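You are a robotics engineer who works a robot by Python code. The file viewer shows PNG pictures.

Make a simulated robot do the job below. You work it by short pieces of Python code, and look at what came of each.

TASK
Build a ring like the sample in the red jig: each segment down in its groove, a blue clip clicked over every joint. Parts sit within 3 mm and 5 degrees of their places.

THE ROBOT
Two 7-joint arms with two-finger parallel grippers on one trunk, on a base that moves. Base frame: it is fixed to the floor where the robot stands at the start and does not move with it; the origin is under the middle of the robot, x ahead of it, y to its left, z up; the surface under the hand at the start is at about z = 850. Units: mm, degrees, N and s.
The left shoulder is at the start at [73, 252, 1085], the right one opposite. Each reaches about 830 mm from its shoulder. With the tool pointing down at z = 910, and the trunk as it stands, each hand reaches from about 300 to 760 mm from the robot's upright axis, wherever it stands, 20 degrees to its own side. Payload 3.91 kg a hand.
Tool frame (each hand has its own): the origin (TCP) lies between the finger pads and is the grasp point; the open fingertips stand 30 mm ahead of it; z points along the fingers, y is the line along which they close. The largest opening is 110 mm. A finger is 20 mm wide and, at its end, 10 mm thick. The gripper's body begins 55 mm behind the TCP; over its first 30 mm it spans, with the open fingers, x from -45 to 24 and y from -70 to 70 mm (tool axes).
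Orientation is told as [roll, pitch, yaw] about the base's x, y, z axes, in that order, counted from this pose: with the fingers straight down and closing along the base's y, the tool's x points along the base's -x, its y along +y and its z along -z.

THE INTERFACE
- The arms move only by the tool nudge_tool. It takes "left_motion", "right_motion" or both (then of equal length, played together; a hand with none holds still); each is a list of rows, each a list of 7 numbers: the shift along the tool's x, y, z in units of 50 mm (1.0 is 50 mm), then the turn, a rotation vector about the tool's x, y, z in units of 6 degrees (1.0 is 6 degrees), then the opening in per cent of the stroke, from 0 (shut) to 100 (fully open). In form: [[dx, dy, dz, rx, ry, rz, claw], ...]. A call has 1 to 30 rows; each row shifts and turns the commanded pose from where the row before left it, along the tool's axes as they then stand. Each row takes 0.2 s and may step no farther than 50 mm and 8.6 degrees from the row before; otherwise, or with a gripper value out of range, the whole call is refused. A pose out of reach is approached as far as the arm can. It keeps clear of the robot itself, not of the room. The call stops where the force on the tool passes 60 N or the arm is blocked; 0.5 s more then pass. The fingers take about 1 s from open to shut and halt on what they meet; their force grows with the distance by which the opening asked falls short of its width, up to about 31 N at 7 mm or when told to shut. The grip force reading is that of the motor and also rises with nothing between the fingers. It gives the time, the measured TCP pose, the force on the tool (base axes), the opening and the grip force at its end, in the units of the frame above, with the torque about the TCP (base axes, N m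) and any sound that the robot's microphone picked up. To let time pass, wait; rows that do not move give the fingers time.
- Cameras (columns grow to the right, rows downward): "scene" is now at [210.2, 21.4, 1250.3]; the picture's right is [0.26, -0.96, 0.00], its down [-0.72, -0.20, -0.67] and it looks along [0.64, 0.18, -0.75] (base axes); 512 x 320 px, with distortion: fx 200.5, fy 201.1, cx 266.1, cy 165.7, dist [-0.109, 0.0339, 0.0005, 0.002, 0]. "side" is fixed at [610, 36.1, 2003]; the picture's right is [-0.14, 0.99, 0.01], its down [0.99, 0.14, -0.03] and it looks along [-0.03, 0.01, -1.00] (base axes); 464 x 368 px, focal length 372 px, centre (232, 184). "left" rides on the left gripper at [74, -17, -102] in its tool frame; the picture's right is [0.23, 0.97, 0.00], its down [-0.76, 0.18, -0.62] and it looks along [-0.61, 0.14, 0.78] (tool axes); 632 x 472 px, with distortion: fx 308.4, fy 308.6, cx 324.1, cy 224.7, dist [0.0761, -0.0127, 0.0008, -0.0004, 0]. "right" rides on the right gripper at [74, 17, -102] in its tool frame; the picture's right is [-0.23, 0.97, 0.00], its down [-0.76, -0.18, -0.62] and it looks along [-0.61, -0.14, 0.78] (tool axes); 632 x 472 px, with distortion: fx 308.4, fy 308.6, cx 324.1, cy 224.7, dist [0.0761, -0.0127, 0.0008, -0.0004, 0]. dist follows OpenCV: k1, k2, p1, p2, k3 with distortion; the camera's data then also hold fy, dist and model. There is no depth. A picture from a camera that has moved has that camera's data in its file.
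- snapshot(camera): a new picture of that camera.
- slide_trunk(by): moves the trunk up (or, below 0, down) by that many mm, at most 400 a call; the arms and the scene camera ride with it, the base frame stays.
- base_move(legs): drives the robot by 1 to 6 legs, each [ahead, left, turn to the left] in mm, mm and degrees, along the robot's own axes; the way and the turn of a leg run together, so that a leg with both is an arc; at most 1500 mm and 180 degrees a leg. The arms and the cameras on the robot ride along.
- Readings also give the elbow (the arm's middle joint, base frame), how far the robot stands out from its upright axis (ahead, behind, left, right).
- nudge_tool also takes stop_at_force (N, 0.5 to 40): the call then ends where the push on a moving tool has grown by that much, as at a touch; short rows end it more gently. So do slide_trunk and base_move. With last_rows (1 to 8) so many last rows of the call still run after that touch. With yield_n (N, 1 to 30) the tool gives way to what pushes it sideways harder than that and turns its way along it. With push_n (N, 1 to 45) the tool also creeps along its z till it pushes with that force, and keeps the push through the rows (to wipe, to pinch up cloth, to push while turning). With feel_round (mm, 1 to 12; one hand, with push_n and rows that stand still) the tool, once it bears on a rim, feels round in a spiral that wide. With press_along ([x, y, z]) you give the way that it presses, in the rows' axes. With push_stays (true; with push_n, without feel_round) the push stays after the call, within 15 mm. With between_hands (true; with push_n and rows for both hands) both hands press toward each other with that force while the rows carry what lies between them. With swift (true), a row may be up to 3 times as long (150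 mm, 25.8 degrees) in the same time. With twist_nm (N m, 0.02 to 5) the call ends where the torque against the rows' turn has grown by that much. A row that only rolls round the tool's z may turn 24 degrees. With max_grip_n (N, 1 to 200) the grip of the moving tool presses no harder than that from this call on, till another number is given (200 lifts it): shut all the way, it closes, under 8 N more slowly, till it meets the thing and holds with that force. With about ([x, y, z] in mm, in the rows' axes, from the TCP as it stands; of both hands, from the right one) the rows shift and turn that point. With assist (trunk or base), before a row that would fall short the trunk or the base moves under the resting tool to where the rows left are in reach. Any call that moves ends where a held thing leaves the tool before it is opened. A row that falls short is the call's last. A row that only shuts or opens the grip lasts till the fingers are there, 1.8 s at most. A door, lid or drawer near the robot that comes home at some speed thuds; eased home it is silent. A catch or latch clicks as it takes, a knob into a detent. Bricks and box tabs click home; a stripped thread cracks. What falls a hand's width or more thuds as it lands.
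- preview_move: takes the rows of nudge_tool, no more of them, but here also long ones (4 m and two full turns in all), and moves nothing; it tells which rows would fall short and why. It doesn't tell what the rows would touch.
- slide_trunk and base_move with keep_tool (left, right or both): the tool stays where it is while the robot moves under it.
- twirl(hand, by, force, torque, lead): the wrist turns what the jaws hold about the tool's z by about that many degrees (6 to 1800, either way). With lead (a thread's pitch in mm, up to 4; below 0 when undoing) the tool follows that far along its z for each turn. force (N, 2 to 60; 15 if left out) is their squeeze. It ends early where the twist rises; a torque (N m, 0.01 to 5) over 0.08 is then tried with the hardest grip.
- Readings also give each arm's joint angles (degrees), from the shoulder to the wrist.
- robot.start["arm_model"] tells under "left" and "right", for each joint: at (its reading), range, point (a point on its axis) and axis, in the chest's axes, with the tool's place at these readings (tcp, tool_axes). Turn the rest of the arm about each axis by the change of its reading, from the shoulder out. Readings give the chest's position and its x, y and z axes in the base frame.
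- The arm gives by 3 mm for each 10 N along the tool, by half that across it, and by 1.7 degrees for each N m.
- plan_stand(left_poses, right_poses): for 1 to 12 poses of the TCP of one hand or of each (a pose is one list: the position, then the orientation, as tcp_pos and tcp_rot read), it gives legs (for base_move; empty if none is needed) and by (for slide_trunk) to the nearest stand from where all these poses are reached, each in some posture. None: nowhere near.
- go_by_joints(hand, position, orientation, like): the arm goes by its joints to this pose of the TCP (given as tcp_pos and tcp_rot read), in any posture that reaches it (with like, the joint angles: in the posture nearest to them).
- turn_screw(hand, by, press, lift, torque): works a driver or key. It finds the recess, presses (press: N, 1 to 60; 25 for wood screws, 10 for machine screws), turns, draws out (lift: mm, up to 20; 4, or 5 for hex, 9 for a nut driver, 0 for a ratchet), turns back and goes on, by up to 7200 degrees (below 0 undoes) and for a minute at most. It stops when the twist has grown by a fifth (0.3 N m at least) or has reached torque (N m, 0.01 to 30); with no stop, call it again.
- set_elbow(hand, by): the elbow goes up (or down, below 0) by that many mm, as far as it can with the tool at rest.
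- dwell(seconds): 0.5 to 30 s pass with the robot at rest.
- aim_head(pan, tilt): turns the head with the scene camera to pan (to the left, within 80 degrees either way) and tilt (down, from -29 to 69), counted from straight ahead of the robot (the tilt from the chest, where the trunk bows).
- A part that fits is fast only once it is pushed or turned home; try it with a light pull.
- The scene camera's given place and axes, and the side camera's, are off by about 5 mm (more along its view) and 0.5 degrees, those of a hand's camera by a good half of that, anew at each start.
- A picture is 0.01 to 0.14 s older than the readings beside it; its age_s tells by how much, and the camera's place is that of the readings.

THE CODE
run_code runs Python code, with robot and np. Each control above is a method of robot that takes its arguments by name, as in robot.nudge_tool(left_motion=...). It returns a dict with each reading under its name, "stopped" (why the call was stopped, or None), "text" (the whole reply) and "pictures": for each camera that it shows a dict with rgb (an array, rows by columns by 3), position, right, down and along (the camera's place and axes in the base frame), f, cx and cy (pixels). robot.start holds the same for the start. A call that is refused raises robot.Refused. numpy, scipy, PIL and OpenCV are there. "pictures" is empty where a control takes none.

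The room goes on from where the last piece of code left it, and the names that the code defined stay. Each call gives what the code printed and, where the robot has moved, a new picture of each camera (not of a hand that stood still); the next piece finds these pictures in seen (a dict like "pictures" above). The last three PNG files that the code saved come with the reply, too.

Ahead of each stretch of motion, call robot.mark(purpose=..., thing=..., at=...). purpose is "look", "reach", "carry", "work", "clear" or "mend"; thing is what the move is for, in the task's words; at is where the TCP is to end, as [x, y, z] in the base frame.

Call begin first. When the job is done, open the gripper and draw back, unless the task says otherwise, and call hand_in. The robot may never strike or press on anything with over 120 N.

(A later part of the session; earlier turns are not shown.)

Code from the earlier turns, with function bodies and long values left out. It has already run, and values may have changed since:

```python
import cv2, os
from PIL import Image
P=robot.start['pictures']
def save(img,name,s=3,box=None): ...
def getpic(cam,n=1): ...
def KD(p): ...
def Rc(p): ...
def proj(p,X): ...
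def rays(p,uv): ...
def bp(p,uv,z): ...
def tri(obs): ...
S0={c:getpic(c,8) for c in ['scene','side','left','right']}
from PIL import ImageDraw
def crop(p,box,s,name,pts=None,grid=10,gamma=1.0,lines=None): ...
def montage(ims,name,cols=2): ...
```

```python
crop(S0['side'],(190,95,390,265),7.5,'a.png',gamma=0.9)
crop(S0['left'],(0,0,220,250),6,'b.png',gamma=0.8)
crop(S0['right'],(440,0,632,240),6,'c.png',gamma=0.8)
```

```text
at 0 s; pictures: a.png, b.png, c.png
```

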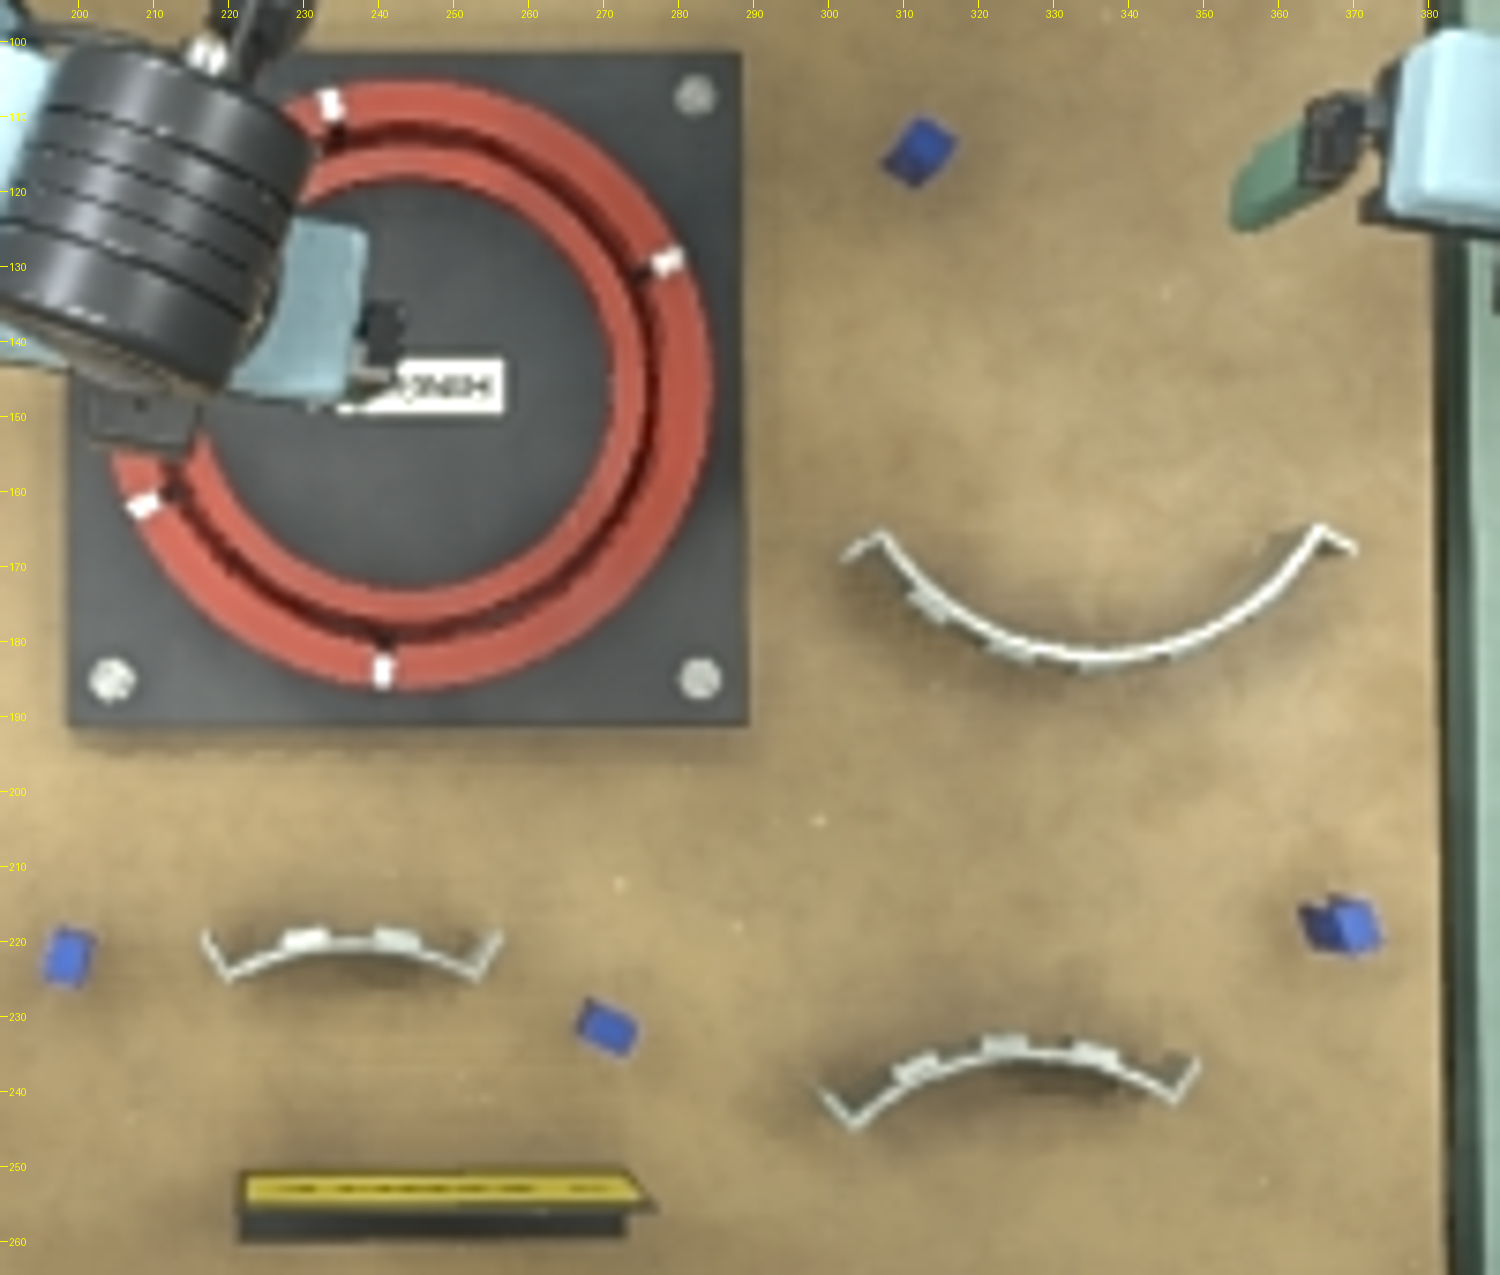

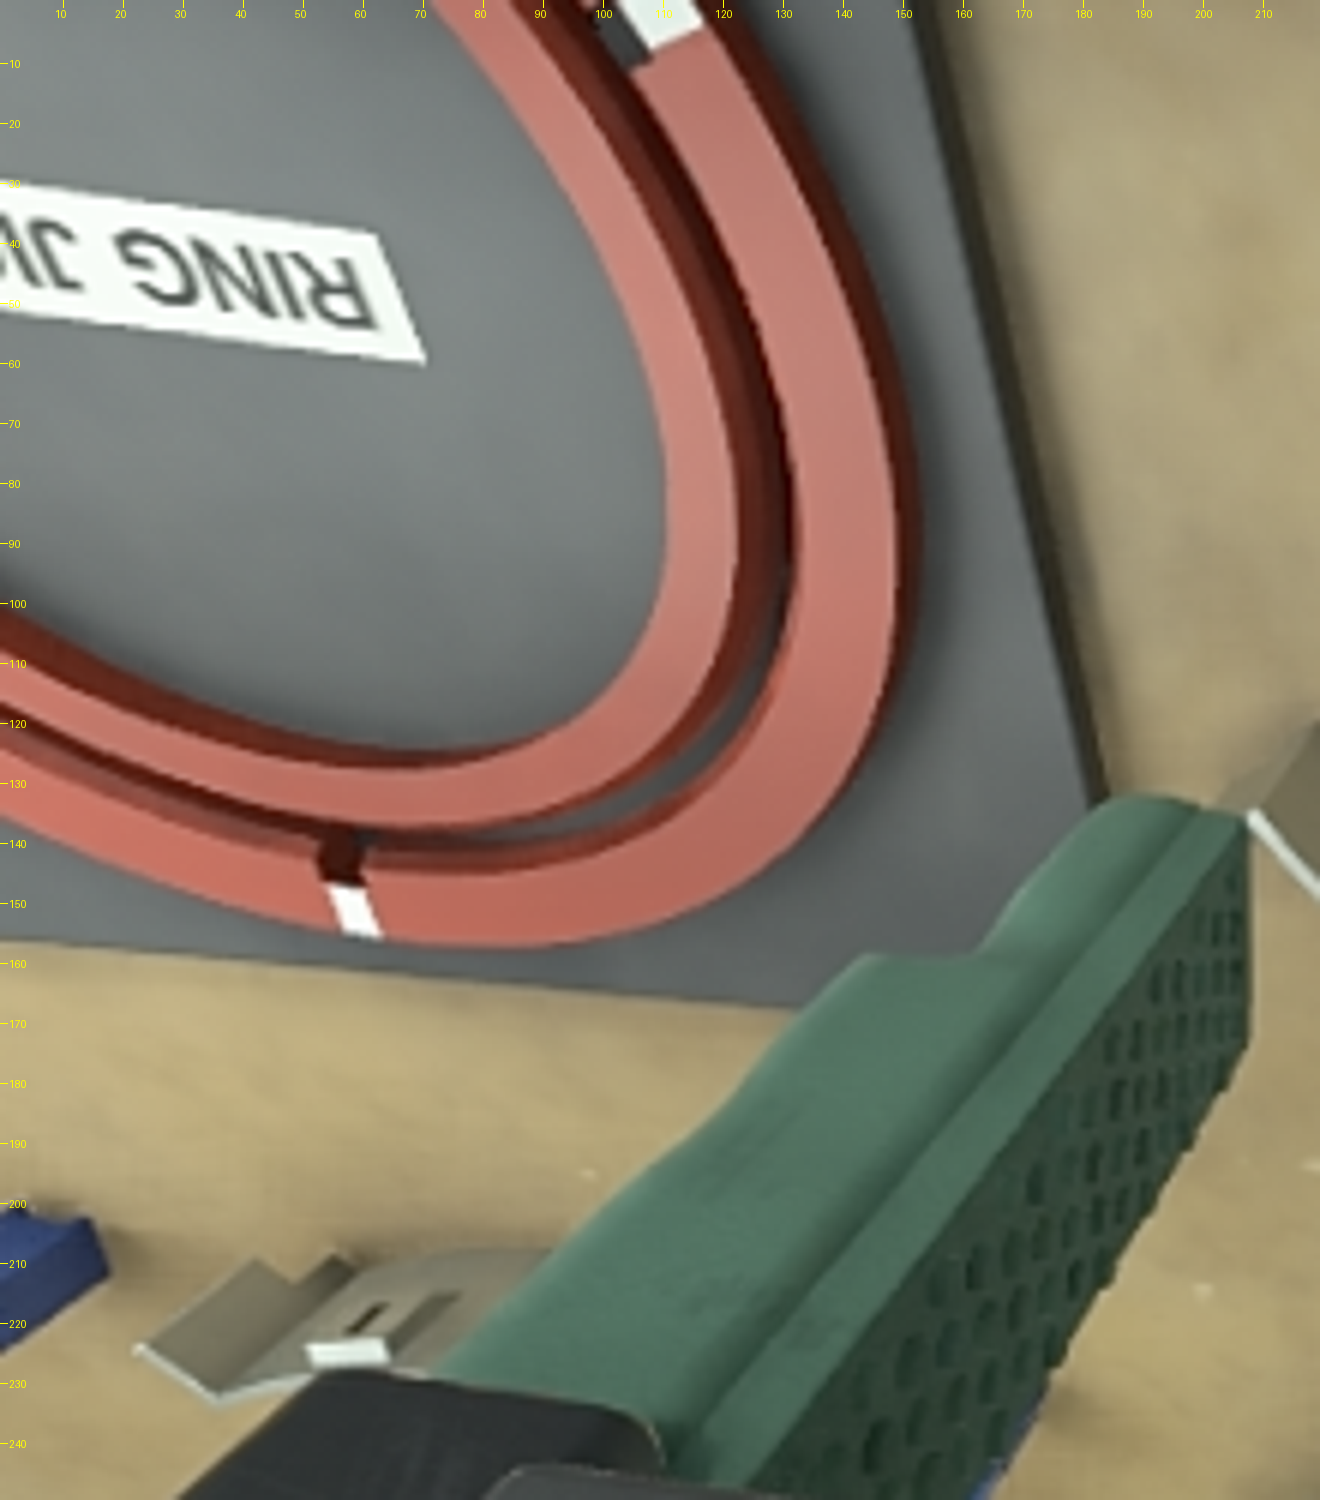

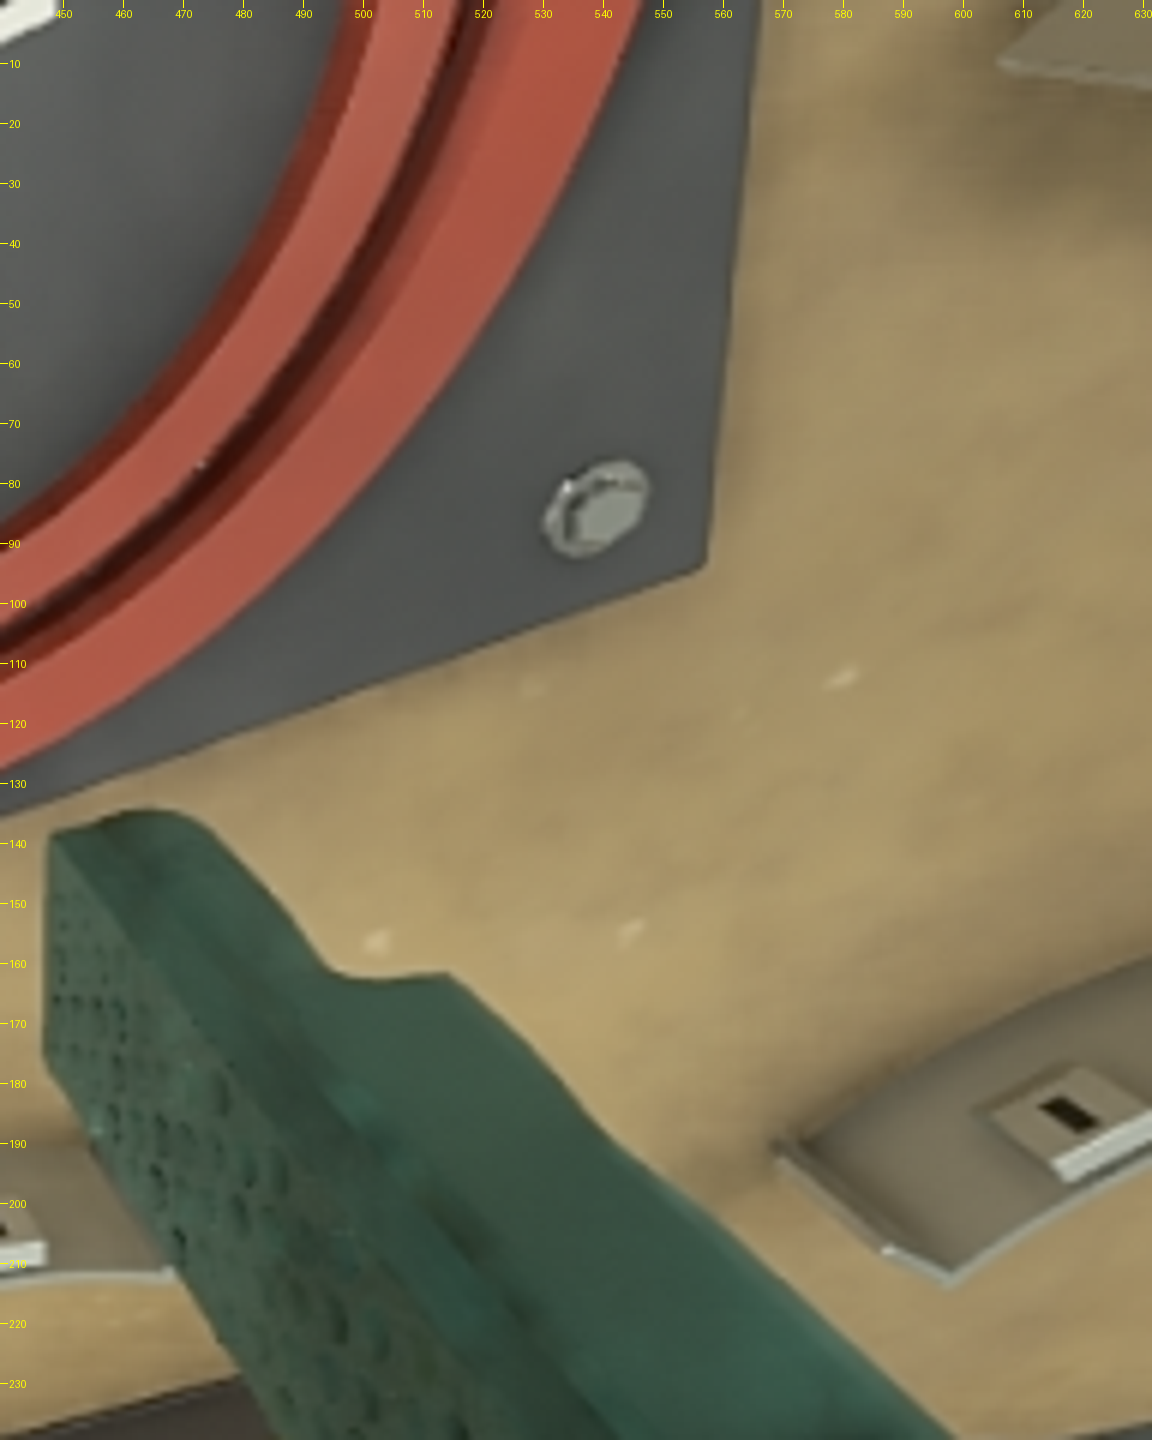

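```python
from scipy.optimize import least_squares
from scipy.spatial.transform import Rotation as Rot
obs0={
'cFL':{'scene':(228.2,150.3),'side':(289.4,191.3),'right':(557.3,93.8)},
'cFR':{'scene':(329.7,160.3),'side':(198.6,191.4),'right':(322.1,176.7)},
'cNL':{'scene':(193.4,250.9),'side':(288.3,101.4)},
'M0':{'scene':(281.5,157.8),'side':(240.4,184.0),'right':(417.5,130.9),'left':(58.6,151.3)},
'M1':{'scene':(320.1,182.7),'side':(208.4,161.8),'right':(320.1,107.2)},
'M2':{'scene':(282.4,248.4),'side':(233.6,108.4)},
'M3':{'scene':(220.5,209.1),'side':(278.4,129.3)},
'labFL':{'scene':(255.6,192.4),'side':(256.6,149.6),'left':(70.6,60.3),'right':(449.3,2.2)},
'labNL':{'scene':(254.3,200.2),'side':(256.5,142.4),'left':(62.2,38.4)},
's1':{'right':(579.8,112.5),'side':(298.7,203.8),'left':(218.3,193.8),'scene':(222,143)},
's2':{'right':(502.3,156.3),'side':(272.0,212.2),'left':(97.5,195),'scene':(251,139)},
's3':{'right':(544.7,154.7),'side':(287.9,218.0),'left':(200,214.5)},
'A_r':{'left':(208.2,135.2),'side':(306.9,165.8),'scene':(200.3,158.6)},
'A_l':{'left':(355.6,147.3),'side':(365.4,164.8)},
'A_lt':{'left':(367.2,155.2),'side':(370.3,167.9)},
'B_l':{'left':(298.3,271.3),'side':(346.2,241.4)},
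'B_r':{'right':(598,212.8),'side':(303.3,244.6)},
'C_r':{'right':(392.3,233.3),'side':(219.8,225),'left':(35.8,232.6)},
'C_rt':{'right':(382.7,226.6),'side':(216.6,219),'left':(22.4,224.3)},
'k_far_left':{'left':(350.4,241.4),'side':(370.3,218.2),'scene':(160.5,118.3)},
'k_right':{'right':(346.9,238.4),'side':(198.3,222.3),'scene':(328.6,129.8)},
'k_mid':{'side':(270.8,231.7),'scene':(256.5,117.5)},
'k_near':{'side':(312.9,114.3),'scene':(164,217.8)},
}
def corr(p,e):
    q=dict(p); R=Rot.from_rotvec(np.radians(e[3:])).as_matrix()
    q['position']=p['position']+e[:3]
    for k in ['right','down','along']: q[k]=R@p[k]
    return q
names=list(obs0); cams=['scene','side','left','right']
X0=np.array([tri([(S0[c],np.array(uv)) for c,uv in obs0[n].items()])[0] for n in names])
sig={'scene':[3.5]*3+[.35]*3,'side':[3.5,3.5,6]+[.35]*3,'left':[2]*3+[.2]*3,'right':[2]*3+[.2]*3}
def res(x):
    E=x[:24].reshape(4,6);X=x[24:].reshape(-1,3);r=[]
    for i,c in enumerate(cams):
        q=corr(S0[c],E[i]); r+=list(E[i]/sig[c])
        idx=[j for j,n in enumerate(names) if c in obs0[n]]
        r+=list(((proj(q,X[idx])-np.array([obs0[names[j]][c] for j in idx]))/0.3).ravel())
    return np.array(r)
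s=least_squares(res,np.r_[np.zeros(24),X0.ravel()],loss='soft_l1')
E0=s.x[:24].reshape(4,6);XX=dict(zip(names,s.x[24:].reshape(-1,3)))
print(E0,s.cost)
C0={c:corr(S0[c],E0[i]) for i,c in enumerate(cams)}
for j,n in enumerate(names): print(n,XX[n],X0[j],[np.round(proj(C0[c],XX[n])[0]-uv,1) for c,uv in obs0[n].items()])
def fitcirc(P):
    P=np.array(P)[:,:2];A=np.c_[2*P,np.ones(len(P))];s=np.linalg.lstsq(A,(P**2).sum(1),rcond=None)[0]
    return s[:2],np.sqrt(s[2]+s[0]**2+s[1]**2)
c,r=fitcirc([XX['M%d'%i] for i in range(4)]);print(c,r,[np.degrees(np.arctan2(*(XX['M%d'%i][:2]-c)[::-1])) for i in range(4)])
```

```text
[[ 4.82  1.71 -1.92 -0.41  0.06  0.3 ]
 [-0.14 -0.4   1.03  0.33 -0.01 -0.18]
 [-0.12  0.15  3.42 -0.13 -0.03  0.05]
 [-0.82 -0.54 -1.69 -0.01  0.01 -0.06]] 167.67683174131864
cFL [575.62 231.9  858.03] [573.74 228.57 862.96] [array([-0.,  0.]), array([-0.2,  0.1]), array([ 0., -0.])]
cFR [614.65 -45.46 859.31] [615.82 -47.87 856.73] [array([-0. , -0.1]), array([-0.3,  0. ]), array([ 0.1, -0.1])]
cNL [299.31 190.99 857.08] [297.7  187.17 860.99] [array([-0.1,  0. ]), array([-0.2,  0.1])]
M0 [574.56  79.58 871.85] [575.39  78.27 869.01] [array([-0. ,  0.2]), array([0.2, 0. ]), array([0. , 0.1]), array([-0. , -0.1])]
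M1 [521.25 -25.64 871.93] [522.27 -28.66 868.03] [array([-0.1, -0. ]), array([0.4, 0.1]), array([-0.2,  0. ])]
M2 [348.25  26.36 871.1 ] [346.98  23.04 865.03] [array([-0., -0.]), array([-0., -0.])]
M3 [392.56 170.93 872.07] [391.05 167.6  873.51] [array([-0., -0.]), array([-0.,  0.])]
labFL [461.47 114.48 860.23] [461.79 113.73 856.75] [array([0.1, 0. ]), array([ 0.1, -0.2]), array([ 0. , -0.1]), array([0. , 0.1])]
labNL [441.47 111.46 859.25] [440.65 109.47 854.81] [array([ 0. , -0.1]), array([0.1, 0.5]), array([ 0. , -0.1])]
s1 [609.85 268.12 847.26] [608.85 266.93 848.25] [array([0.1, 0.1]), array([-0.1,  0.1]), array([-0. , -0.3]), array([-0., -0.])]
s2 [594.34 149.38 930.47] [617.35 162.87 898.89] [array([-0. , -0.9]), array([ -7.6, -18.5]), array([0.2, 5.5]), array([ 6.6, -8.2])]
s3 [657.66 240.83 847.55] [657.4  239.42 846.46] [array([-0., -0.]), array([-0. , -0.1]), array([0., 0.])]
A_r [494.   267.28 896.2 ] [493.2  265.75 895.63] [array([-0.1,  0.1]), array([-0.1,  0.1]), array([-0.4,  0.2])]
A_l [466.21 441.12 898.38] [465.53 438.54 893.7 ] [array([-0., -0.]), array([0., 0.])]
A_lt [473.3  458.29 897.27] [472.44 455.16 893.18] [array([-0.1, -0.1]), array([0.3, 0.1])]
B_l [700.75 413.15 896.3 ] [700.27 411.17 892.03] [array([0.1, 0.1]), array([-0.4, -0.1])]
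B_r [727.44 288.55 897.12] [724.34 282.67 903.98] [array([-0.,  0.]), array([ 0.1, -0.1])]
C_r [703.63  34.2  896.9 ] [705.35  32.45 893.22] [array([-0.1, -0.2]), array([-0. , -0.2]), array([0. , 0.5])]
C_rt [688.86  22.78 897.28] [689.88  20.98 894.28] [array([0.1, 0.1]), array([0. , 0.3]), array([-0.1, -0.4])]
k_far_left [622.23 480.88 889.47] [619.08 476.4  893.69] [array([-0.1,  0.1]), array([ 0.3, -0. ]), array([0.1, 0.2])]
k_right [705.54 -29.99 889.51] [706.4  -32.43 889.17] [array([-0. ,  0.1]), array([ 0.1, -0. ]), array([0. , 0.1])]
k_mid [703.66 188.04 890.  ] [702.24 184.24 892.29] [array([-0.,  0.]), array([-0., -0.])]
k_near [334.33 268.03 885.55] [332.9  262.4  891.58] [array([ 0.3, -0.2]), array([ 0.2, -0. ])]
[456.8   72.52] 117.72039687817808 [np.float64(3.4306459944668592), np.float64(-56.71104490894535), np.float64(-156.96384135126874), np.float64(123.13106048664778)]
at 0 s; pictures: none, as the robot has not moved
```

```python
del obs0['s2']
names=list(obs0)
X0=np.array([XX[n] for n in names])
s=least_squares(res,np.r_[np.zeros(24),X0.ravel()],loss='soft_l1')
E0=s.x[:24].reshape(4,6);XX=dict(zip(names,s.x[24:].reshape(-1,3)))
print(E0,s.cost)
C0={c:corr(S0[c],E0[i]) for i,c in enumerate(cams)}
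for n in names: print(n,XX[n])
cj,r=fitcirc([XX['M%d'%i] for i in range(4)]);print(cj,r,[np.degrees(np.arctan2(*(XX['M%d'%i][:2]-cj)[::-1])) for i in range(4)])
zt=np.mean([XX['M%d'%i][2] for i in range(4)])
R_=C0['right']
def px(x,y,box,s): return np.array([box[0]+x/s-0.5,box[1]+y/s-0.5])
def pol(X,c): 
    X=np.atleast_2d(X); d=X[:,:2]-c; return np.c_[np.hypot(*d.T),np.degrees(np.arctan2(d[:,1],d[:,0])),X[:,2]]
b=(270,60)
for nm,(x,y) in {'inner wall foot':(790,287),'inner top in':(790,307),'inner top out':(785,378),'groove dark end':(780,408),'outer top in':(778,436),'outer top out':(770,522),'mark in':(960,433),'mark out':(966,495),'markL':(941,436),'markR':(980,430)}.items():
    print(nm,pol(bp(R_,px(x,y,b,6.5),zt),cj),pol(bp(R_,px(x,y,b,6.5),zt-12),cj))
# sample rim
rim=[(500,187),(700,228),(900,318),(1200,555),(1330,785),(1362,980),(1330,1130),(1000,1303),(750,1268),(450,1125),(250,940),(110,690),(72,500),(130,320),(250,230)]
zr=XX['C_r'][2]
Pm=bp(R_,[px(x,y,(0,0),6) for x,y in rim],zr);cs,rs=fitcirc(Pm);print(cs,rs,pol(Pm,cs)[:,0])
print('thick',pol(bp(R_,[px(500,173,(0,0),6),px(500,201,(0,0),6),px(60,500,(0,0),6),px(85,500,(0,0),6)],zr),cs))
# sample clip top corners
Sc=C0['scene']
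for a,b2 in [((1062,288),(225,735)),((1148,365),(268,805)),((1090,458),(345,775)),((1002,382),(298,712))]:
    pass
ta=[px(*p,(0,0),6) for p in [(1062,288),(1148,365),(1090,458),(1002,382)]]
tb=[px(*p,(350,140),10) for p in [(268,805),(225,735),(298,712),(345,775)]]
T=[tri([(R_,a),(Sc,b)]) for a,b in zip(ta,tb)];print(T)
zc=np.mean([t[0][2] for t in T]);Q=bp(R_,ta,zc);print(pol(Q,cs),[np.linalg.norm(Q[i]-Q[i-1]) for i in range(4)])
def heightat(p,uv,xy):
    d=rays(p,uv)[0];t=np.dot(np.array(xy)[:2]-p['position'][:2],d[:2])/np.dot(d[:2],d[:2]);X=p['position']+t*d;return X[2],np.linalg.norm(X[:2]-np.array(xy)[:2])
print('clip bottom',heightat(R_,px(1231,316,(0,0),6),Q[1]),heightat(R_,px(1152,240,(0,0),6),Q[0]))
# tabs
ta=[px(*p,(0,0),6) for p in [(770,196),(900,253)]];tb=[px(*p,(350,140),10) for p in [(467,979),(388,910)]]
T=[tri([(R_,a),(Sc,b)]) for a,b in zip(ta,tb)];print(T,pol([t[0] for t in T],cs))
```

```text
[[ 4.17  2.18 -2.64 -0.44 -0.01  0.27]
 [ 0.36  0.51  1.22  0.29  0.01 -0.19]
 [-0.67 -0.15  2.89 -0.07 -0.11  0.03]
 [-0.36 -0.65 -1.3   0.01  0.09 -0.08]] 14.695996074302187
cFL [575.89 232.2  857.53]
cFR [614.9  -45.62 858.69]
cNL [299.26 191.28 856.19]
M0 [574.64  79.57 871.45]
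M1 [521.46 -25.75 871.13]
M2 [348.19  26.54 870.15]
M3 [392.59 171.21 871.18]
labFL [461.46 114.62 859.82]
labNL [441.39 111.59 858.76]
s1 [609.95 268.18 847.12]
s3 [657.78 240.84 847.39]
A_r [494.04 267.26 895.72]
A_l [466.39 441.23 897.79]
A_lt [473.52 458.42 896.61]
B_l [701.06 413.13 896.11]
B_r [727.77 288.63 896.82]
C_r [703.77  34.09 896.65]
C_rt [688.97  22.67 896.99]
k_far_left [622.53 480.97 889.13]
k_right [705.82 -30.12 889.04]
k_mid [703.96 188.19 889.47]
k_near [334.33 268.4  884.6 ]
[456.84  72.57] 117.84358823005947 [np.float64(3.4032162921791835), np.float64(-56.68264074068787), np.float64(-157.03913699401102), np.float64(123.07557954088658)]
inner wall foot [[ 81.99 -14.29 870.98]] [[ 85.73 -12.57 858.98]]
inner top in [[ 85.3  -13.93 870.98]] [[ 89.16 -12.28 858.98]]
inner top out [[ 97.4  -13.33 870.98]] [[101.69 -11.89 858.98]]
groove dark end [[102.68 -13.4  870.98]] [[107.15 -12.03 858.98]]
outer top in [[107.72 -13.21 870.98]] [[112.36 -11.91 858.98]]
outer top out [[123.81 -12.86 870.98]] [[129.   -11.73 858.98]]
mark in [[112.3    3.58 870.98]] [[117.79   4.63 858.98]]
mark out [[124.26   3.53 870.98]] [[130.14   4.48 858.98]]
markL [[111.89   1.89 870.98]] [[117.29   2.97 858.98]]
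markR [[112.88   5.32 870.98]] [[118.44   6.34 858.98]]
[ 505.69 -237.33] 102.9974920706521 [102.82 102.54 102.45 104.41 103.04 102.23 103.47 102.43 102.58 104.1  103.33 101.95 103.11 103.57 102.91]
thick [[ 104.56  165.43  896.65]
 [ 101.07  166.38  896.65]
 [ 104.58 -136.85  896.65]
 [ 101.53 -138.09  896.65]]
[(array([ 432.87, -135.57,  906.01]), [array([ 0.2, -0. ]), array([ 0.1, -0. ])]), (array([ 444.26, -126.93,  909.14]), [array([ 0.3, -0.1]), array([ 0.1, -0. ])]), (array([ 454.16, -142.5 ,  907.91]), [array([ 0.5, -0.1]), array([ 0.2, -0. ])]), (array([ 441.97, -150.11,  908.06]), [array([ 0.2, -0. ]), array([ 0.1, -0. ])])]
[[125.71 125.47 907.78]
 [125.53 119.23 907.78]
 [107.43 118.65 907.78]
 [107.77 126.23 907.78]] [np.float64(18.006668944023843), np.float64(13.680573190393854), np.float64(18.13902109303355), np.float64(14.221633351501787)]
clip bottom (np.float64(866.5380299291693), np.float64(0.630051919558025)) (np.float64(866.5561781145082), np.float64(0.27696211822166195))
[(array([ 414.54, -178.35,  890.64]), [array([ 0., -0.]), array([ 0., -0.])]), (array([ 424.79, -163.79,  891.51]), [array([-0.3,  0.1]), array([-0.2, -0. ])])] [[108.57 147.09 890.64]
 [109.33 137.73 891.51]]
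at 0 s; pictures: none, as the robot has not moved
```

```python
from scipy.ndimage import map_coordinates, gaussian_filter
rad=np.radians; deg=np.degrees
def Rz(a): return Rot.from_euler('z',a,degrees=True).as_matrix()
RT0=np.diag([-1.,1,-1])
def toolR(rot): return Rot.from_euler('xyz',rot,degrees=True).as_matrix()@RT0
def rotof(R): return Rot.from_matrix(R@RT0).as_euler('xyz',degrees=True)
def cyl(r,a,z):
    r,a,z=np.broadcast_arrays(r,rad(a),z); return np.stack([r*np.cos(a),r*np.sin(a),z],-1).astype(float)
def e_arc(r,a0,a1,z,n):
    a=a0+(a1-a0)*(np.arange(n)+.5)/n; return cyl(r,a,z),cyl(1.,a+90,0.)
def e_line(A,B,n,m=0.15):
    A=np.array(A,float);B=np.array(B,float);t=np.linspace(m,1-m,n) if n>1 else np.array([.5])
    return A+t[:,None]*(B-A),np.tile((B-A)/np.linalg.norm(B-A),(n,1))
def cat(L): return np.vstack([l[0] for l in L]),np.vstack([l[1] for l in L]),np.concatenate([[i]*len(l[0]) for i,l in enumerate(L)])
BF=np.array([[0,1,3],[0,3,2],[4,5,7],[4,7,6],[0,1,5],[0,5,4],[2,3,7],[2,7,6],[0,2,6],[0,6,4],[1,3,7],[1,7,5]])
def boxm(x,y,z,a=0):
    V=np.array([[i,j,k] for i in x for j in y for k in z],float)@Rz(a).T; return V[BF]
def arcm(r0,r1,a0,a1,z0,z1,n):
    a=np.linspace(a0,a1,n+1);T=[]
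    for i in range(n):
        V=np.array([cyl(r,b,z) for r in (r0,r1) for b in a[i:i+2] for z in (z0,z1)]);T.append(V[BF[[0,1,2,3,10,11]]])
    return np.vstack(T)
G=dict(ri=101.5,ro=104.5,H=49.,rf=120.5,tf=2.4,hf=14.,rk=110.5,rt=108.8,wt=9.,zt1=6.,zt0=24.,
       j0=85.2,j1=97.5,j2=107.9,j3=124.,jm=112.3,jw=3.4,jh=12.,ph=140.,pa=4.8,lx=10.,ly=42.,
       kx=9.,ky=7.,kh=41.5)
JA=[0,-60,-160,120]
def tabs(sp): n=int(round(sp/20))-1; return (np.arange(n)-(n-1)/2)*20
def seg_edges(sp,g):  # origin: arc centre at rim-top level, x through the middle
    h=sp/2;n=int(sp/2.5);L=[e_arc(g['ri'],-h+2,h-2,0,n),e_arc(g['ro'],-h+3,h-3,0,n),e_arc(g['ri'],-h+2,h-2,-g['H'],n),e_arc(g['ro'],-h+3,h-3,-g['H'],n)]
    for s in(-1,1):
        R=Rz(s*h);f=lambda r,t,z:R@np.array([r,-s*(t+0.15),z])
        for t in (0,g['tf']):
            L+=[e_line(f(g['ro'],t,0),f(g['rf'],t,0),5),e_line(f(g['rf'],t,0),f(g['rf'],t,g['hf']-g['H']),6)]
        L+=[e_line(f(g['ri'],0,0),f(g['ri'],0,-g['H']),8)]
    for a in tabs(sp):
        R=Rz(a);f=lambda r,t,z:R@np.array([r,t,z])
        L+=[e_line(f(g['rt'],-g['wt'],-g['zt1']),f(g['rt'],g['wt'],-g['zt1']),4)]
        for s in(-1,1): L+=[e_line(f(g['ro'],s*g['wt'],-g['zt1']),f(g['rt'],s*g['wt'],-g['zt1']),3,0.35)]
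    return cat(L)
def seg_mesh(sp,g):
    h=sp/2;T=[arcm(g['ri'],g['ro'],-h,h,-g['H'],0,int(sp/5))]
    for s in(-1,1): T+=[boxm((g['ri'],g['rf']),(-s*.15,-s*g['tf']),(g['hf']-g['H'],0),s*h),boxm((g['ri'],g['rk']),(-s*.15,-s*g['tf']),(-g['H'],0),s*h)]
    for a in tabs(sp): T+=[boxm((g['ro']-1,g['rt']),(-g['wt'],g['wt']),(-g['zt0'],-g['zt1']),a)]
    return np.vstack(T)
def jig_edges(g): # origin: centre at ring-top level, x through mark 0
    L=[]
    for a0,a1 in[(0,120),(120,200),(200,300),(300,360)]:
        n=int((a1-a0)/4)
        L+=[e_arc(g[k],a0+4,a1-4,0,n) for k in('j0','j1','j2','j3')]
    for a in JA:
        R=Rz(a)
        for s in(-1,1): L+=[e_line(R@[g['jm'],s*g['jw'],0],R@[g['j3'],s*g['jw'],0],6,.25)]
        L+=[e_line(R@[g['jm'],-g['jw'],0],R@[g['jm'],g['jw'],0],2,.35)]
    R=Rz(g['pa'])
    for (x,y,n) in[(g['ph'],g['ph'],24),(g['lx'],g['ly'],8)]:
        c=[R@[i*x,j*y,-g['jh']] for i,j in[(1,1),(1,-1),(-1,-1),(-1,1)]]
        L+=[e_line(c[i-1],c[i],n,.04 if n>10 else .15) for i in range(4)]
    return cat(L)
def jig_mesh(g): return np.vstack([arcm(g['j0']+.4,g['j1'],0,360,-g['jh'],0,36),arcm(g['j2']+.5,g['j3'],0,360,-g['jh'],0,36)])
def clip_edges(g): # origin: middle of the top, x to the closed side
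    c=[np.array([i*g['kx'],j*g['ky'],0]) for i,j in[(1,1),(1,-1),(-1,-1),(-1,1)]]
    return cat([e_line(c[i-1],c[i],8,.2) for i in range(4)]+[e_line(p,p-[0,0,g['kh']],10,.1) for p in c])
def clip_mesh(g): return boxm((-g['kx'],g['kx']),(-g['ky'],g['ky']),(-g['kh'],0))
def grip_mesh(w):
    T=[boxm((-47,27),(-75,75),(-95,-53))]
    for s in(-1,1): T+=[boxm((-11.5,11.5),(s*(w/2-1.),s*(w/2+13)),(0,31.5)),boxm((-14,14),(s*(w/2-1.),s*(w/2+20)),(-60,12))]
    return np.vstack(T)
SP={'A':120,'B':80,'C':60,'D':100}
def edges(o,g): return jig_edges(g) if o=='J' else seg_edges(SP[o[0]],g) if o[0] in SP else clip_edges(g)
def mesh(o,g): return jig_mesh(g) if o=='J' else seg_mesh(SP[o[0]],g) if o[0] in SP else clip_mesh(g)
def poseRT(v): # x y z yaw [tiltx tilty]
    R=Rz(v[3])
    if len(v)>4: R=R@Rot.from_rotvec(rad([v[4],v[5],0])).as_matrix()
    return R,np.array(v[:3],float)
def occluded(O,X,T,eps=0.8):
    D=X-O;Ln=np.linalg.norm(D,axis=1);D=D/Ln[:,None]
    e1=T[:,1]-T[:,0];e2=T[:,2]-T[:,0];s=O-T[:,0];q=np.cross(s,e1);n=np.cross(e2,e1);w=np.cross(e2,s)
    det=D@n.T;det[np.abs(det)<1e-9]=1e-9
    u=(D@w.T)/det;v=(D@q.T)/det;t=(e2*q).sum(1)[None]/det
    return ((u>=0)&(v>=0)&(u+v<=1)&(t>1)&(t<Ln[:,None]-eps)).any(1)
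def fproj(p,X):
    Xc=(np.atleast_2d(X)-p['position'])@Rc(p).T;z=np.maximum(Xc[:,2],1);x=Xc[:,0]/z;y=Xc[:,1]/z;K,D=KD(p);r2=np.minimum(x*x+y*y,3.5)
    k=1+D[0]*r2+D[1]*r2*r2
    return np.c_[K[0,0]*(x*k+2*D[2]*x*y+D[3]*(r2+2*x*x))+K[0,2],K[1,1]*(y*k+D[2]*(r2+2*y*y)+2*D[3]*x*y)+K[1,2]]
def ccorr(p,e): # error in the camera's own axes
    q={k:v for k,v in p.items()};R=Rc(p);U,_,Vt=np.linalg.svd(R);R=U@Vt
    q['position']=p['position']+np.array(e[:3])@R
    R2=Rot.from_rotvec(rad(e[3:6])).as_matrix().T@R
    q['right'],q['down'],q['along']=R2;return q
def search(q,X,Tn,ids,Tm,w,thr=5,sep=2.2):
    uv=fproj(q,X);t=fproj(q,X+Tn*.5)-uv;tl=np.linalg.norm(t,axis=1);t/=tl[:,None]+1e-9;n=np.c_[-t[:,1],t[:,0]]
    Hh,W=q['rgb'].shape[:2]
    ok=(uv[:,0]>3)&(uv[:,0]<W-4)&(uv[:,1]>3)&(uv[:,1]<Hh-4)&(tl>0.03)&((X-q['position'])@q['along']>30)
    ok[ok]=~occluded(q['position'],X[ok],Tm)
    I=np.where(ok)[0]
    if len(I)==0: return I,uv[I],n[I]
    d=uv[I][:,None]-uv[I][None];dn=np.abs((d*n[I][None]).sum(2));dt=np.abs((d*t[I][None]).sum(2))
    near=np.where((ids[I][:,None]!=ids[I][None])&(dt<np.maximum(1.,tl[I]*5)[None])&(np.abs(n[I]@n[I].T)>.9),dn,99).min(1)
    s=np.arange(-w-1,w+1.01,.25);img=q['rgb'].astype(np.float32)
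    prof=np.zeros((len(I),len(s),3))
    for k in(-.8,0,.8):
        Pp=uv[I][:,None]+s[None,:,None]*n[I][:,None]+k*t[I][:,None]
        prof+=cv2.remap(img,Pp[...,0].astype(np.float32),Pp[...,1].astype(np.float32),cv2.INTER_CUBIC,borderMode=cv2.BORDER_REPLICATE)/3
    gr=np.linalg.norm(gaussian_filter(prof,(0,2.2,0),order=(0,1,0),mode='nearest'),axis=2)*4
    out=[];m=[]
    for j,i in enumerate(I):
        if near[j]<sep: continue
        gj=gr[j];ww=min(w,near[j]*.5)
        pk=[k for k in range(1,len(s)-1) if gj[k]>=gj[k-1] and gj[k]>gj[k+1] and gj[k]>thr and abs(s[k])<=ww]
        if not pk: continue
        k=max(pk,key=lambda k:gj[k]*np.exp(-.5*(s[k]/w)**2))
        if gj[k]<.35*gj[max(0,k-10):k+11].max(): continue
        o=s[k]+.25*.5*(gj[k-1]-gj[k+1])/(gj[k-1]-2*gj[k]+gj[k+1])
        out.append(i);m.append(uv[i]+o*n[i])
    out=np.array(out,int);return out,np.array(m).reshape(-1,2),n[out]
# state
PAR={}
for i,c in enumerate(cams):
    R=Rc(S0[c]);PAR['cam_'+c]=np.r_[R@E0[i,:3],R@E0[i,3:]]
PAR['J']=np.array([cj[0],cj[1],871,3.2])
def seg_from_ends(a,b,sp,out,z=896.6):
    a=np.array(a)[:2];b=np.array(b)[:2];m=(a+b)/2;d=(b-a)/np.linalg.norm(b-a);n=np.array([-d[1],d[0]])
    if n@out<0:n=-n
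    print('chord',np.linalg.norm(b-a),2*101.5*np.sin(rad(sp/2)))
    return np.r_[m-n*101.5*np.cos(rad(sp/2)),z,deg(np.arctan2(n[1],n[0]))]
Sd=C0['side']
PAR['A']=seg_from_ends(XX['A_r'],XX['A_l'],120,[1,0]);PAR['B']=seg_from_ends(XX['B_r'],XX['B_l'],80,[-1,0])
PAR['C']=seg_from_ends(XX['C_r'],bp(Sd,(253.2,224.9),896.6)[0],60,[-1,0])
PAR['D']=seg_from_ends(bp(C0['right'],(283.2,257.3),896.6)[0],bp(Sd,(113.2,226.6),896.6)[0],100,[1,0])
PAR['k1']=np.r_[XX['k_near'][:2],889,-28.];PAR['k2']=np.r_[XX['k_far_left'],22.];PAR['k3']=np.r_[XX['k_mid'],72.];PAR['k4']=np.r_[XX['k_right'],175.]
VIEWS=[]
def state(): return robot.snapshot(camera='side')
def addview(cam,objs,n=6,held=None,p=None):
    if p is None: p=getpic(cam,n)
    p.pop('all',None);r=state()
    v=dict(cam=cam,p=p,objs=list(objs),held=dict(held or {}),id=len(VIEWS),tool={h:(toolR(r[h+'_tcp_rot']),np.array(r[h+'_tcp_pos']),r[h+'_width']) for h in('left','right')})
    PAR['v%d'%v['id']]=np.zeros(6);VIEWS.append(v);return v
for k,v in PAR.items(): print(k,v)
for i in range(3):
    r=robot.snapshot(camera='right');p=r['pictures']['right'];R=toolR(r['right_tcp_rot']);print(r['right_tcp_pos'],r['right_tcp_rot'],(p['position']-r['right_tcp_pos'])@R,np.round(Rc(p)@R,4).tolist())
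r=robot.snapshot(camera='left');p=r['pictures']['left'];R=toolR(r['left_tcp_rot']);print(r['left_tcp_pos'],r['left_tcp_rot'],(p['position']-r['left_tcp_pos'])@R,np.round(Rc(p)@R,4).tolist())
for h in('left','right'):
    R=toolR(r[h+'_tcp_rot']);F=np.array([[x,y,30] for y in(-55,55) for x in(10,-10)])@R.T+r[h+'_tcp_pos']
    print(h,proj(S0[h],F),proj(C0[h],F))
montage([crop(S0['left'],(170,120,240,190),9,None,gamma=.7),crop(S0['left'],(410,175,480,245),9,None,gamma=.7),crop(S0['right'],(180,175,250,245),9,None,gamma=.7),crop(S0['right'],(420,120,490,190),9,None,gamma=.7)],'a.png')
```

```text
chord 176.15473556262413 175.80315696824104
chord 127.33793935334813 130.48588476636746
chord 99.4257194248631 101.49999999999999
chord 151.8327059087277 155.50702195315253
cam_scene [-1.   -1.67  5.03 -0.11  0.13 -0.48]
cam_side [ 0.47  0.39 -1.23 -0.04  0.29  0.18]
cam_left [ 0.    1.26 -2.69 -0.09 -0.06 -0.09]
cam_right [-0.71 -0.97  0.89  0.09 -0.06  0.05]
J [456.84  72.57 871.     3.2 ]
A [430.09 346.28 896.6    9.03]
B [ 790.44  367.19  896.6  -167.89]
C [ 784.29   95.04  896.6  -172.37]
D [ 670.   -218.91  896.6    14.5 ]
k1 [334.33 268.4  889.   -28.  ]
k2 [622.53 480.97 889.13  22.  ]
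k3 [703.96 188.19 889.47  72.  ]
k4 [705.82 -30.12 889.04 175.  ]
Traceback (most recent call last):
  File "code7", line 141, in <module>
    r=robot.snapshot(camera='right');p=r['pictures']['right'];R=toolR(r['right_tcp_rot']);print(r['right_tcp_pos'],r['right_tcp_rot'],(p['position']-r['right_tcp_pos'])@R,np.round(Rc(p)@R,4).tolist())
                                                                      ~^^^^^^^^^^^^^^^^^
KeyError: 'right_tcp_rot'
at 0 s; pictures: none, as the robot has not moved
```

```python
print(r.keys(),r['text'])
LAST=dict(robot.start)
def state(): return LAST
r=LAST
for h in('left','right'):
    p=S0[h];R=toolR(r[h+'_tcp_rot']);print(r[h+'_tcp_pos'],r[h+'_tcp_rot'],(p['position']-r[h+'_tcp_pos'])@R,np.round(Rc(p)@R,4).tolist())
    F=np.array([[x,y,30] for y in(-55,55) for x in(10,-10)])@R.T+r[h+'_tcp_pos']
    print(h,proj(S0[h],F),proj(C0[h],F))
montage([crop(S0['left'],(170,120,240,190),9,None,gamma=.7),crop(S0['left'],(410,175,480,245),9,None,gamma=.7),crop(S0['right'],(180,175,250,245),9,None,gamma=.7),crop(S0['right'],(420,120,490,190),9,None,gamma=.7)],'a.png')
```

```text
dict_keys(['stopped', 'text', 'taken', 'pictures']) taken
[391.9, 384.2, 1146.1] [0.1, 0.1, 0.1] [  74.01  -16.39 -102.4 ] [[0.2276, 0.9738, 0.0024], [-0.7606, 0.1793, -0.6239], [-0.608, 0.1402, 0.7815]]
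left [[205.38 131.2 ]
 [205.96 171.03]
 [437.13 181.51]
 [419.8  213.56]] [[208.11 129.49]
 [208.47 168.72]
 [435.58 179.37]
 [418.59 211.04]]
[485.1, -11.3, 1126.0] [0.0, -0.1, 0.0] [  73.92   17.2  -103.63] [[-0.2272, 0.9739, 0.0008], [-0.7622, -0.1774, -0.6226], [-0.6061, -0.142, 0.7826]]
right [[210.99 180.71]
 [228.19 212.67]
 [440.91 131.16]
 [440.5  170.77]] [[212.18 183.07]
 [229.39 215.02]
 [443.56 133.15]
 [443.02 172.84]]
at 0 s; pictures: a.png
```

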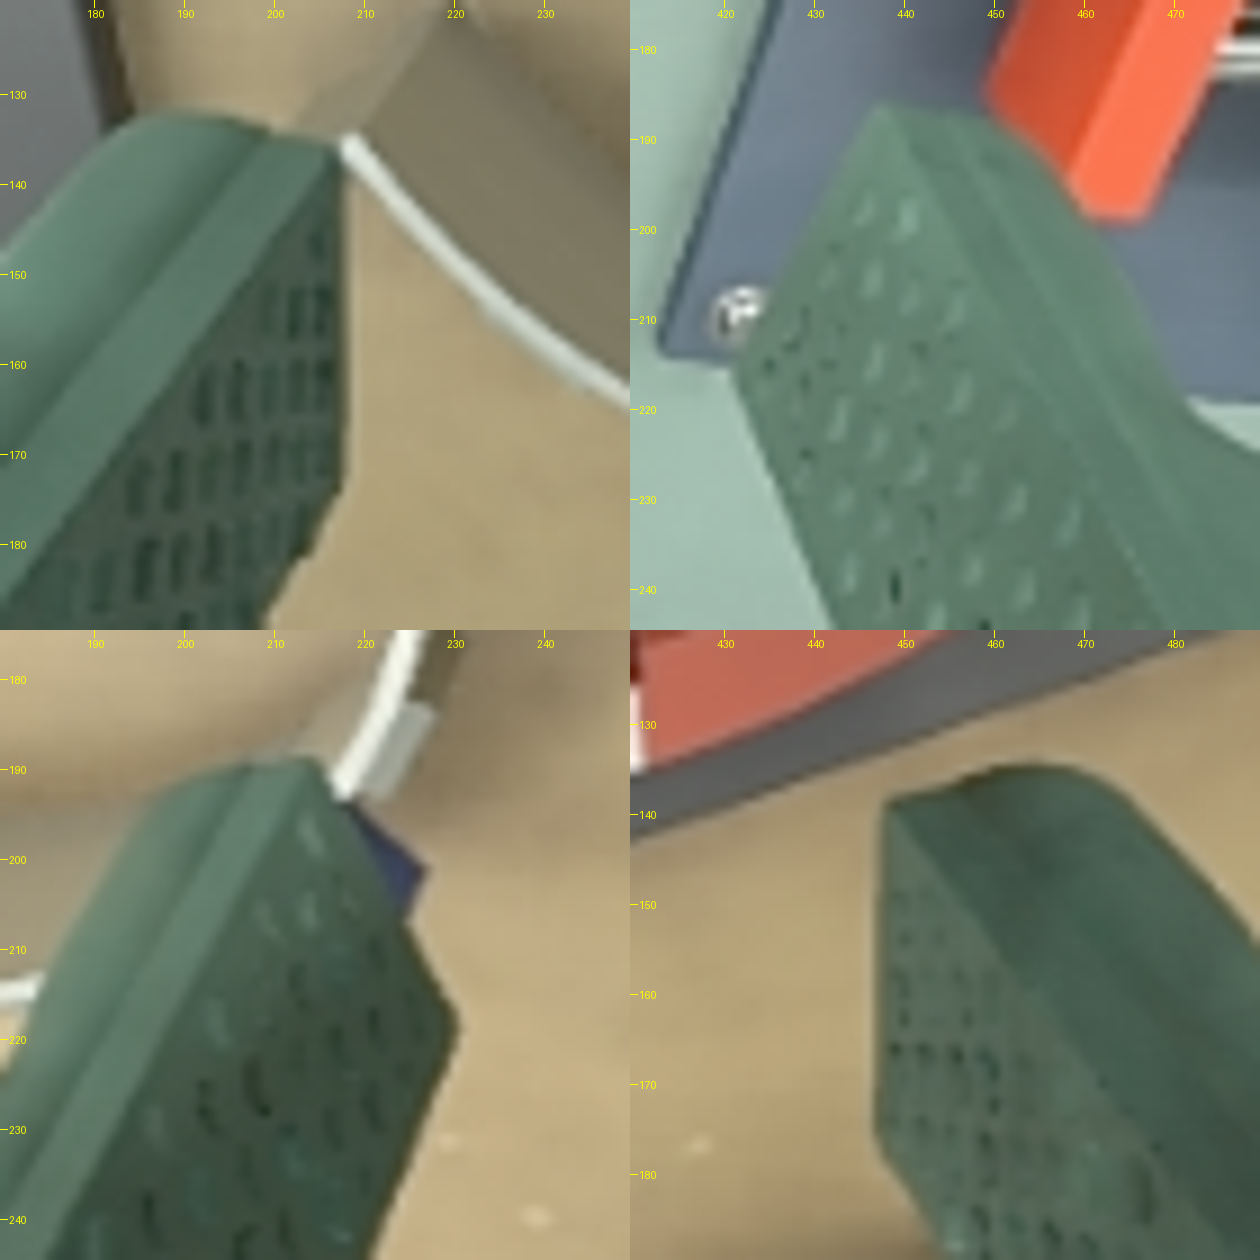

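```python
import time
TIP={'left':[(207.8,135.3),(207.4,173.5),(437.3,185.8),(420.5,216)],'right':[(213.5,188.3),(230.5,218.5),(447.7,138.3),(446.5,176)]}
MOUNT={'left':dict(position=np.array([74.,-17,-102.4]),right=np.array([.2274,.9738,0]),down=np.array([-.7614,.1778,-.6233]),along=np.array([-.607,.1417,.782])),
       'right':dict(position=np.array([74.,17,-102.4]),right=np.array([-.2274,.9738,0]),down=np.array([-.7614,-.1778,-.6233]),along=np.array([-.607,-.1417,.782]))}
PAR['tip']=np.array([9.6,55,29.5])
PRI={'cam_scene':(np.zeros(6),[3.5,3.5,6,.35,.35,.35]),'cam_side':(np.zeros(6),[3.5,3.5,6,.35,.35,.35]),'cam_left':(np.zeros(6),[2,2,3,.25,.25,.25]),'cam_right':(np.zeros(6),[2,2,3,.25,.25,.25]),'tip':(np.array([9.7,55,29.7]),[.5,.3,.7])}
G0=dict(G)
EXTRA=[]
def vcam(v,par=None):
    par=par or PAR; return ccorr(v['p'],par['cam_'+v['cam']]+par['v%d'%v['id']])
def viewmesh(v):
    T=[]
    for o in v['objs']+v.get('occ',[]):
        R,t=poseRT(PAR[o]);T.append(mesh(o,G)@R.T+t)
    for h,(R,t,w) in v['tool'].items():
        T.append(grip_mesh(w)@R.T+t)
        if v['cam']!=h: T.append(boxm((-75,100),(-85,85),(-290,-60))@R.T+t)
    return np.vstack(T)
def match(v,w):
    q=vcam(v);Tm=viewmesh(v);v['m']={}
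    for o in v['objs']:
        X,Tn,ids=edges(o,G);R,t=poseRT(PAR[o]);v['m'][o]=search(q,X@R.T+t,Tn@R.T,ids,Tm,w)
def solve(views,free,gfree=(),ws=(3,2,1.2),rematch=None,verbose=True):
    for w in ws:
        for v in (views if rematch is None else rematch): match(v,w)
        keys=list(free)+['v%d'%v['id'] for v in views if not v.get('fixed')];sz=[len(PAR[k]) for k in keys];off=np.r_[0,np.cumsum(sz)]
        ix={k:np.arange(off[i],off[i+1]) for i,k in enumerate(keys)};gi=off[-1]+np.arange(len(gfree))
        x=np.r_[np.concatenate([PAR[k] for k in keys]),[G[k] for k in gfree]]
        ec={}
        def unpack(x):
            par=dict(PAR);par.update({k:x[ix[k]] for k in keys});g=dict(G);g.update(zip(gfree,x[gi]));return par,g
        def ed(o,g):
            k=(o[0],tuple(g.values()))
            if k not in ec: ec[k]=edges(o,g)[0]
            return ec[k]
        def rview(v,x):
            par,g=unpack(x);q=vcam(v,par);r=[np.zeros(0)]
            for o,(I,m,n) in v['m'].items():
                if len(I): R,t=poseRT(par[o]);r.append(((fproj(q,ed(o,g)[I]@R.T+t)-m)*n).sum(1))
            return np.concatenate(r)
        def rprior(x):
            par,g=unpack(x);r=[]
            for k in keys:
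                if k in PRI: r+=list((par[k]-PRI[k][0])/PRI[k][1])
                elif k[0]=='v': r+=list(par[k]/VSIG[VIEWS[int(k[1:])]['cam']])
                else: r+=list((par[k]-PAR[k])/10)
            r+=[(g[k]-G0[k])/1.5 for k in gfree]
            a,b,c=par['tip'];F=np.array([[i*a,j*b,c] for j in(-1,1) for i in(1,-1)])
            for h in TIP:
                if 'cam_'+h in keys: r+=list(((fproj(ccorr({**S0[h],**MOUNT[h]},par['cam_'+h]),F)-TIP[h])/.5).ravel())
            for f in EXTRA: r+=list(f(par,g))
            return np.array(r)
        def jac(f,x,cols):
            r=f(x);J=np.zeros((len(r),len(x)))
            for c in cols: y=x.copy();y[c]+=1e-3;J[:,c]=(f(y)-r)/1e-3
            return r,J
        for it in range(4):
            r,J=jac(rprior,x,range(len(x)));A=J.T@J;b=J.T@r
            for v in views:
                cols=[c for k in['cam_'+v['cam'],'v%d'%v['id']]+v['objs'] if k in ix for c in ix[k]]+list(gi)
                r,J=jac(lambda y:rview(v,y),x,cols);wt=1/(1+(r/.35)**2)/PXS[v['cam']]**2;A+=J.T@(J*wt[:,None]);b+=J.T@(r*wt);v['r']=r
            x=x-np.linalg.solve(A,b)
        par,g=unpack(x);PAR.update(par);G.update(g)
    sd=np.sqrt(np.diag(np.linalg.inv(A)))
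    if verbose:
        for k in free: print(k,PAR[k],'+-',sd[ix[k]])
        if gfree: print({k:(round(float(G[k]),2),round(float(s),2)) for k,s in zip(gfree,sd[gi])})
        for v in views[-6:]: print('view',v['id'],v['cam'],PAR['v%d'%v['id']],{o:len(m[0]) for o,m in v['m'].items()},'med %.2f'%np.median(np.abs(v['r'])) if len(v['r']) else '')
VSIG={'left':np.array([.3]*3+[.05]*3),'right':np.array([.3]*3+[.05]*3),'scene':np.array([.7]*3+[.1]*3),'side':np.array([.01]*6)}
PXS={'left':.6,'right':.6,'scene':.8,'side':.8}
def overlay(v,box,s,name=None,gamma=.8,grid=20):
    q=vcam(v);Tm=viewmesh(v);pts=[]
    for o in v['objs']:
        X,Tn,ids=edges(o,G);R,t=poseRT(PAR[o]);X=X@R.T+t;X=X[(X-q['position'])@q['along']>30]
        if len(X): pts+=list(fproj(q,X[~occluded(q['position'],X,Tm)]))
    return crop(q,box,s,name,pts=pts,gamma=gamma,grid=grid)
ALL=['J','A','B','C','D','k1','k2','k3','k4']
VIEWS.clear()
for c in cams: addview(c,ALL,p=S0[c])
t0=time.time()
solve(VIEWS,ALL+['cam_'+c for c in cams]+['tip'],['j0','j1','j2','j3','jm','jw','jh','ph','pa','lx','ly','H'],ws=(3,2,1.5))
print(time.time()-t0)
overlay(VIEWS[3],(180,0,632,310),3.3,'a.png');overlay(VIEWS[2],(0,0,400,290),3.7,'b.png');overlay(VIEWS[0],(120,95,430,285),4.8,'c.png')
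```

```text
J [456.5   72.29 870.04   3.13] +- [0.64 0.42 1.05 0.09]
A [428.62 345.78 892.71   9.09] +- [0.69 0.5  1.11 0.16]
B [ 790.72  366.96  897.   -167.73] +- [1.12 0.98 1.34 0.41]
C [ 784.69   95.64  897.09 -171.44] +- [1.48 1.19 1.76 0.58]
D [ 666.48 -221.14  897.44   14.73] +- [1.32 0.79 1.49 0.36]
k1 [335.04 268.4  887.82 -30.7 ] +- [0.79 0.85 1.73 3.9 ]
k2 [622.6  480.38 886.67  25.06] +- [1.05 0.69 1.35 2.13]
k3 [703.63 187.73 889.15  71.94] +- [1.1  0.7  1.49 4.29]
k4 [705.04 -31.37 888.1  175.55] +- [1.22 0.62 1.42 1.83]
cam_scene [-0.85 -1.34  4.42 -0.17  0.15 -0.41] +- [1.08 1.23 1.14 0.14 0.13 0.12]
cam_side [2.28 0.54 0.51 0.01 0.16 0.26] +- [2.83 2.92 1.9  0.15 0.14 0.1 ]
cam_left [ 0.26 -1.12 -1.44 -0.12 -0.14 -0.23] +- [0.28 0.52 0.86 0.12 0.09 0.07]
cam_right [-1.61 -2.37  1.14  0.05 -0.1   0.1 ] +- [0.32 0.5  0.85 0.11 0.1  0.08]
tip [ 9.6  55.03 29.43] +- [0.1  0.27 0.64]
{'j0': (85.29, 0.14), 'j1': (96.74, 0.15), 'j2': (107.57, 0.17), 'j3': (123.8, 0.19), 'jm': (112.39, 0.3), 'jw': (3.26, 0.1), 'jh': (12.03, 0.22), 'ph': (140.1, 0.22), 'pa': (4.94, 0.09), 'lx': (10.15, 0.12), 'ly': (40.39, 0.19), 'H': (50.3, 0.35)}
view 0 scene [-0.03 -0.05  0.06 -0.01  0.01 -0.03] {'J': 537, 'A': 49, 'B': 62, 'C': 44, 'D': 53, 'k1': 31, 'k2': 54, 'k3': 53, 'k4': 37} med 0.11
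view 1 side [0. 0. 0. 0. 0. 0.] {'J': 265, 'A': 54, 'B': 35, 'C': 12, 'D': 45, 'k1': 44, 'k2': 41, 'k3': 32, 'k4': 32} med 0.17
view 2 left [ 0.05  0.04 -0.18 -0.01 -0.01  0.  ] {'J': 201, 'A': 72, 'B': 27, 'C': 0, 'D': 0, 'k1': 0, 'k2': 40, 'k3': 0, 'k4': 3} med 0.12
view 3 right [-0.04 -0.03  0.18  0.   -0.    0.01] {'J': 279, 'A': 1, 'B': 17, 'C': 42, 'D': 48, 'k1': 0, 'k2': 0, 'k3': 0, 'k4': 41} med 0.11
2.8747260570526123
at 0 s; pictures: a.png, b.png, c.png
```

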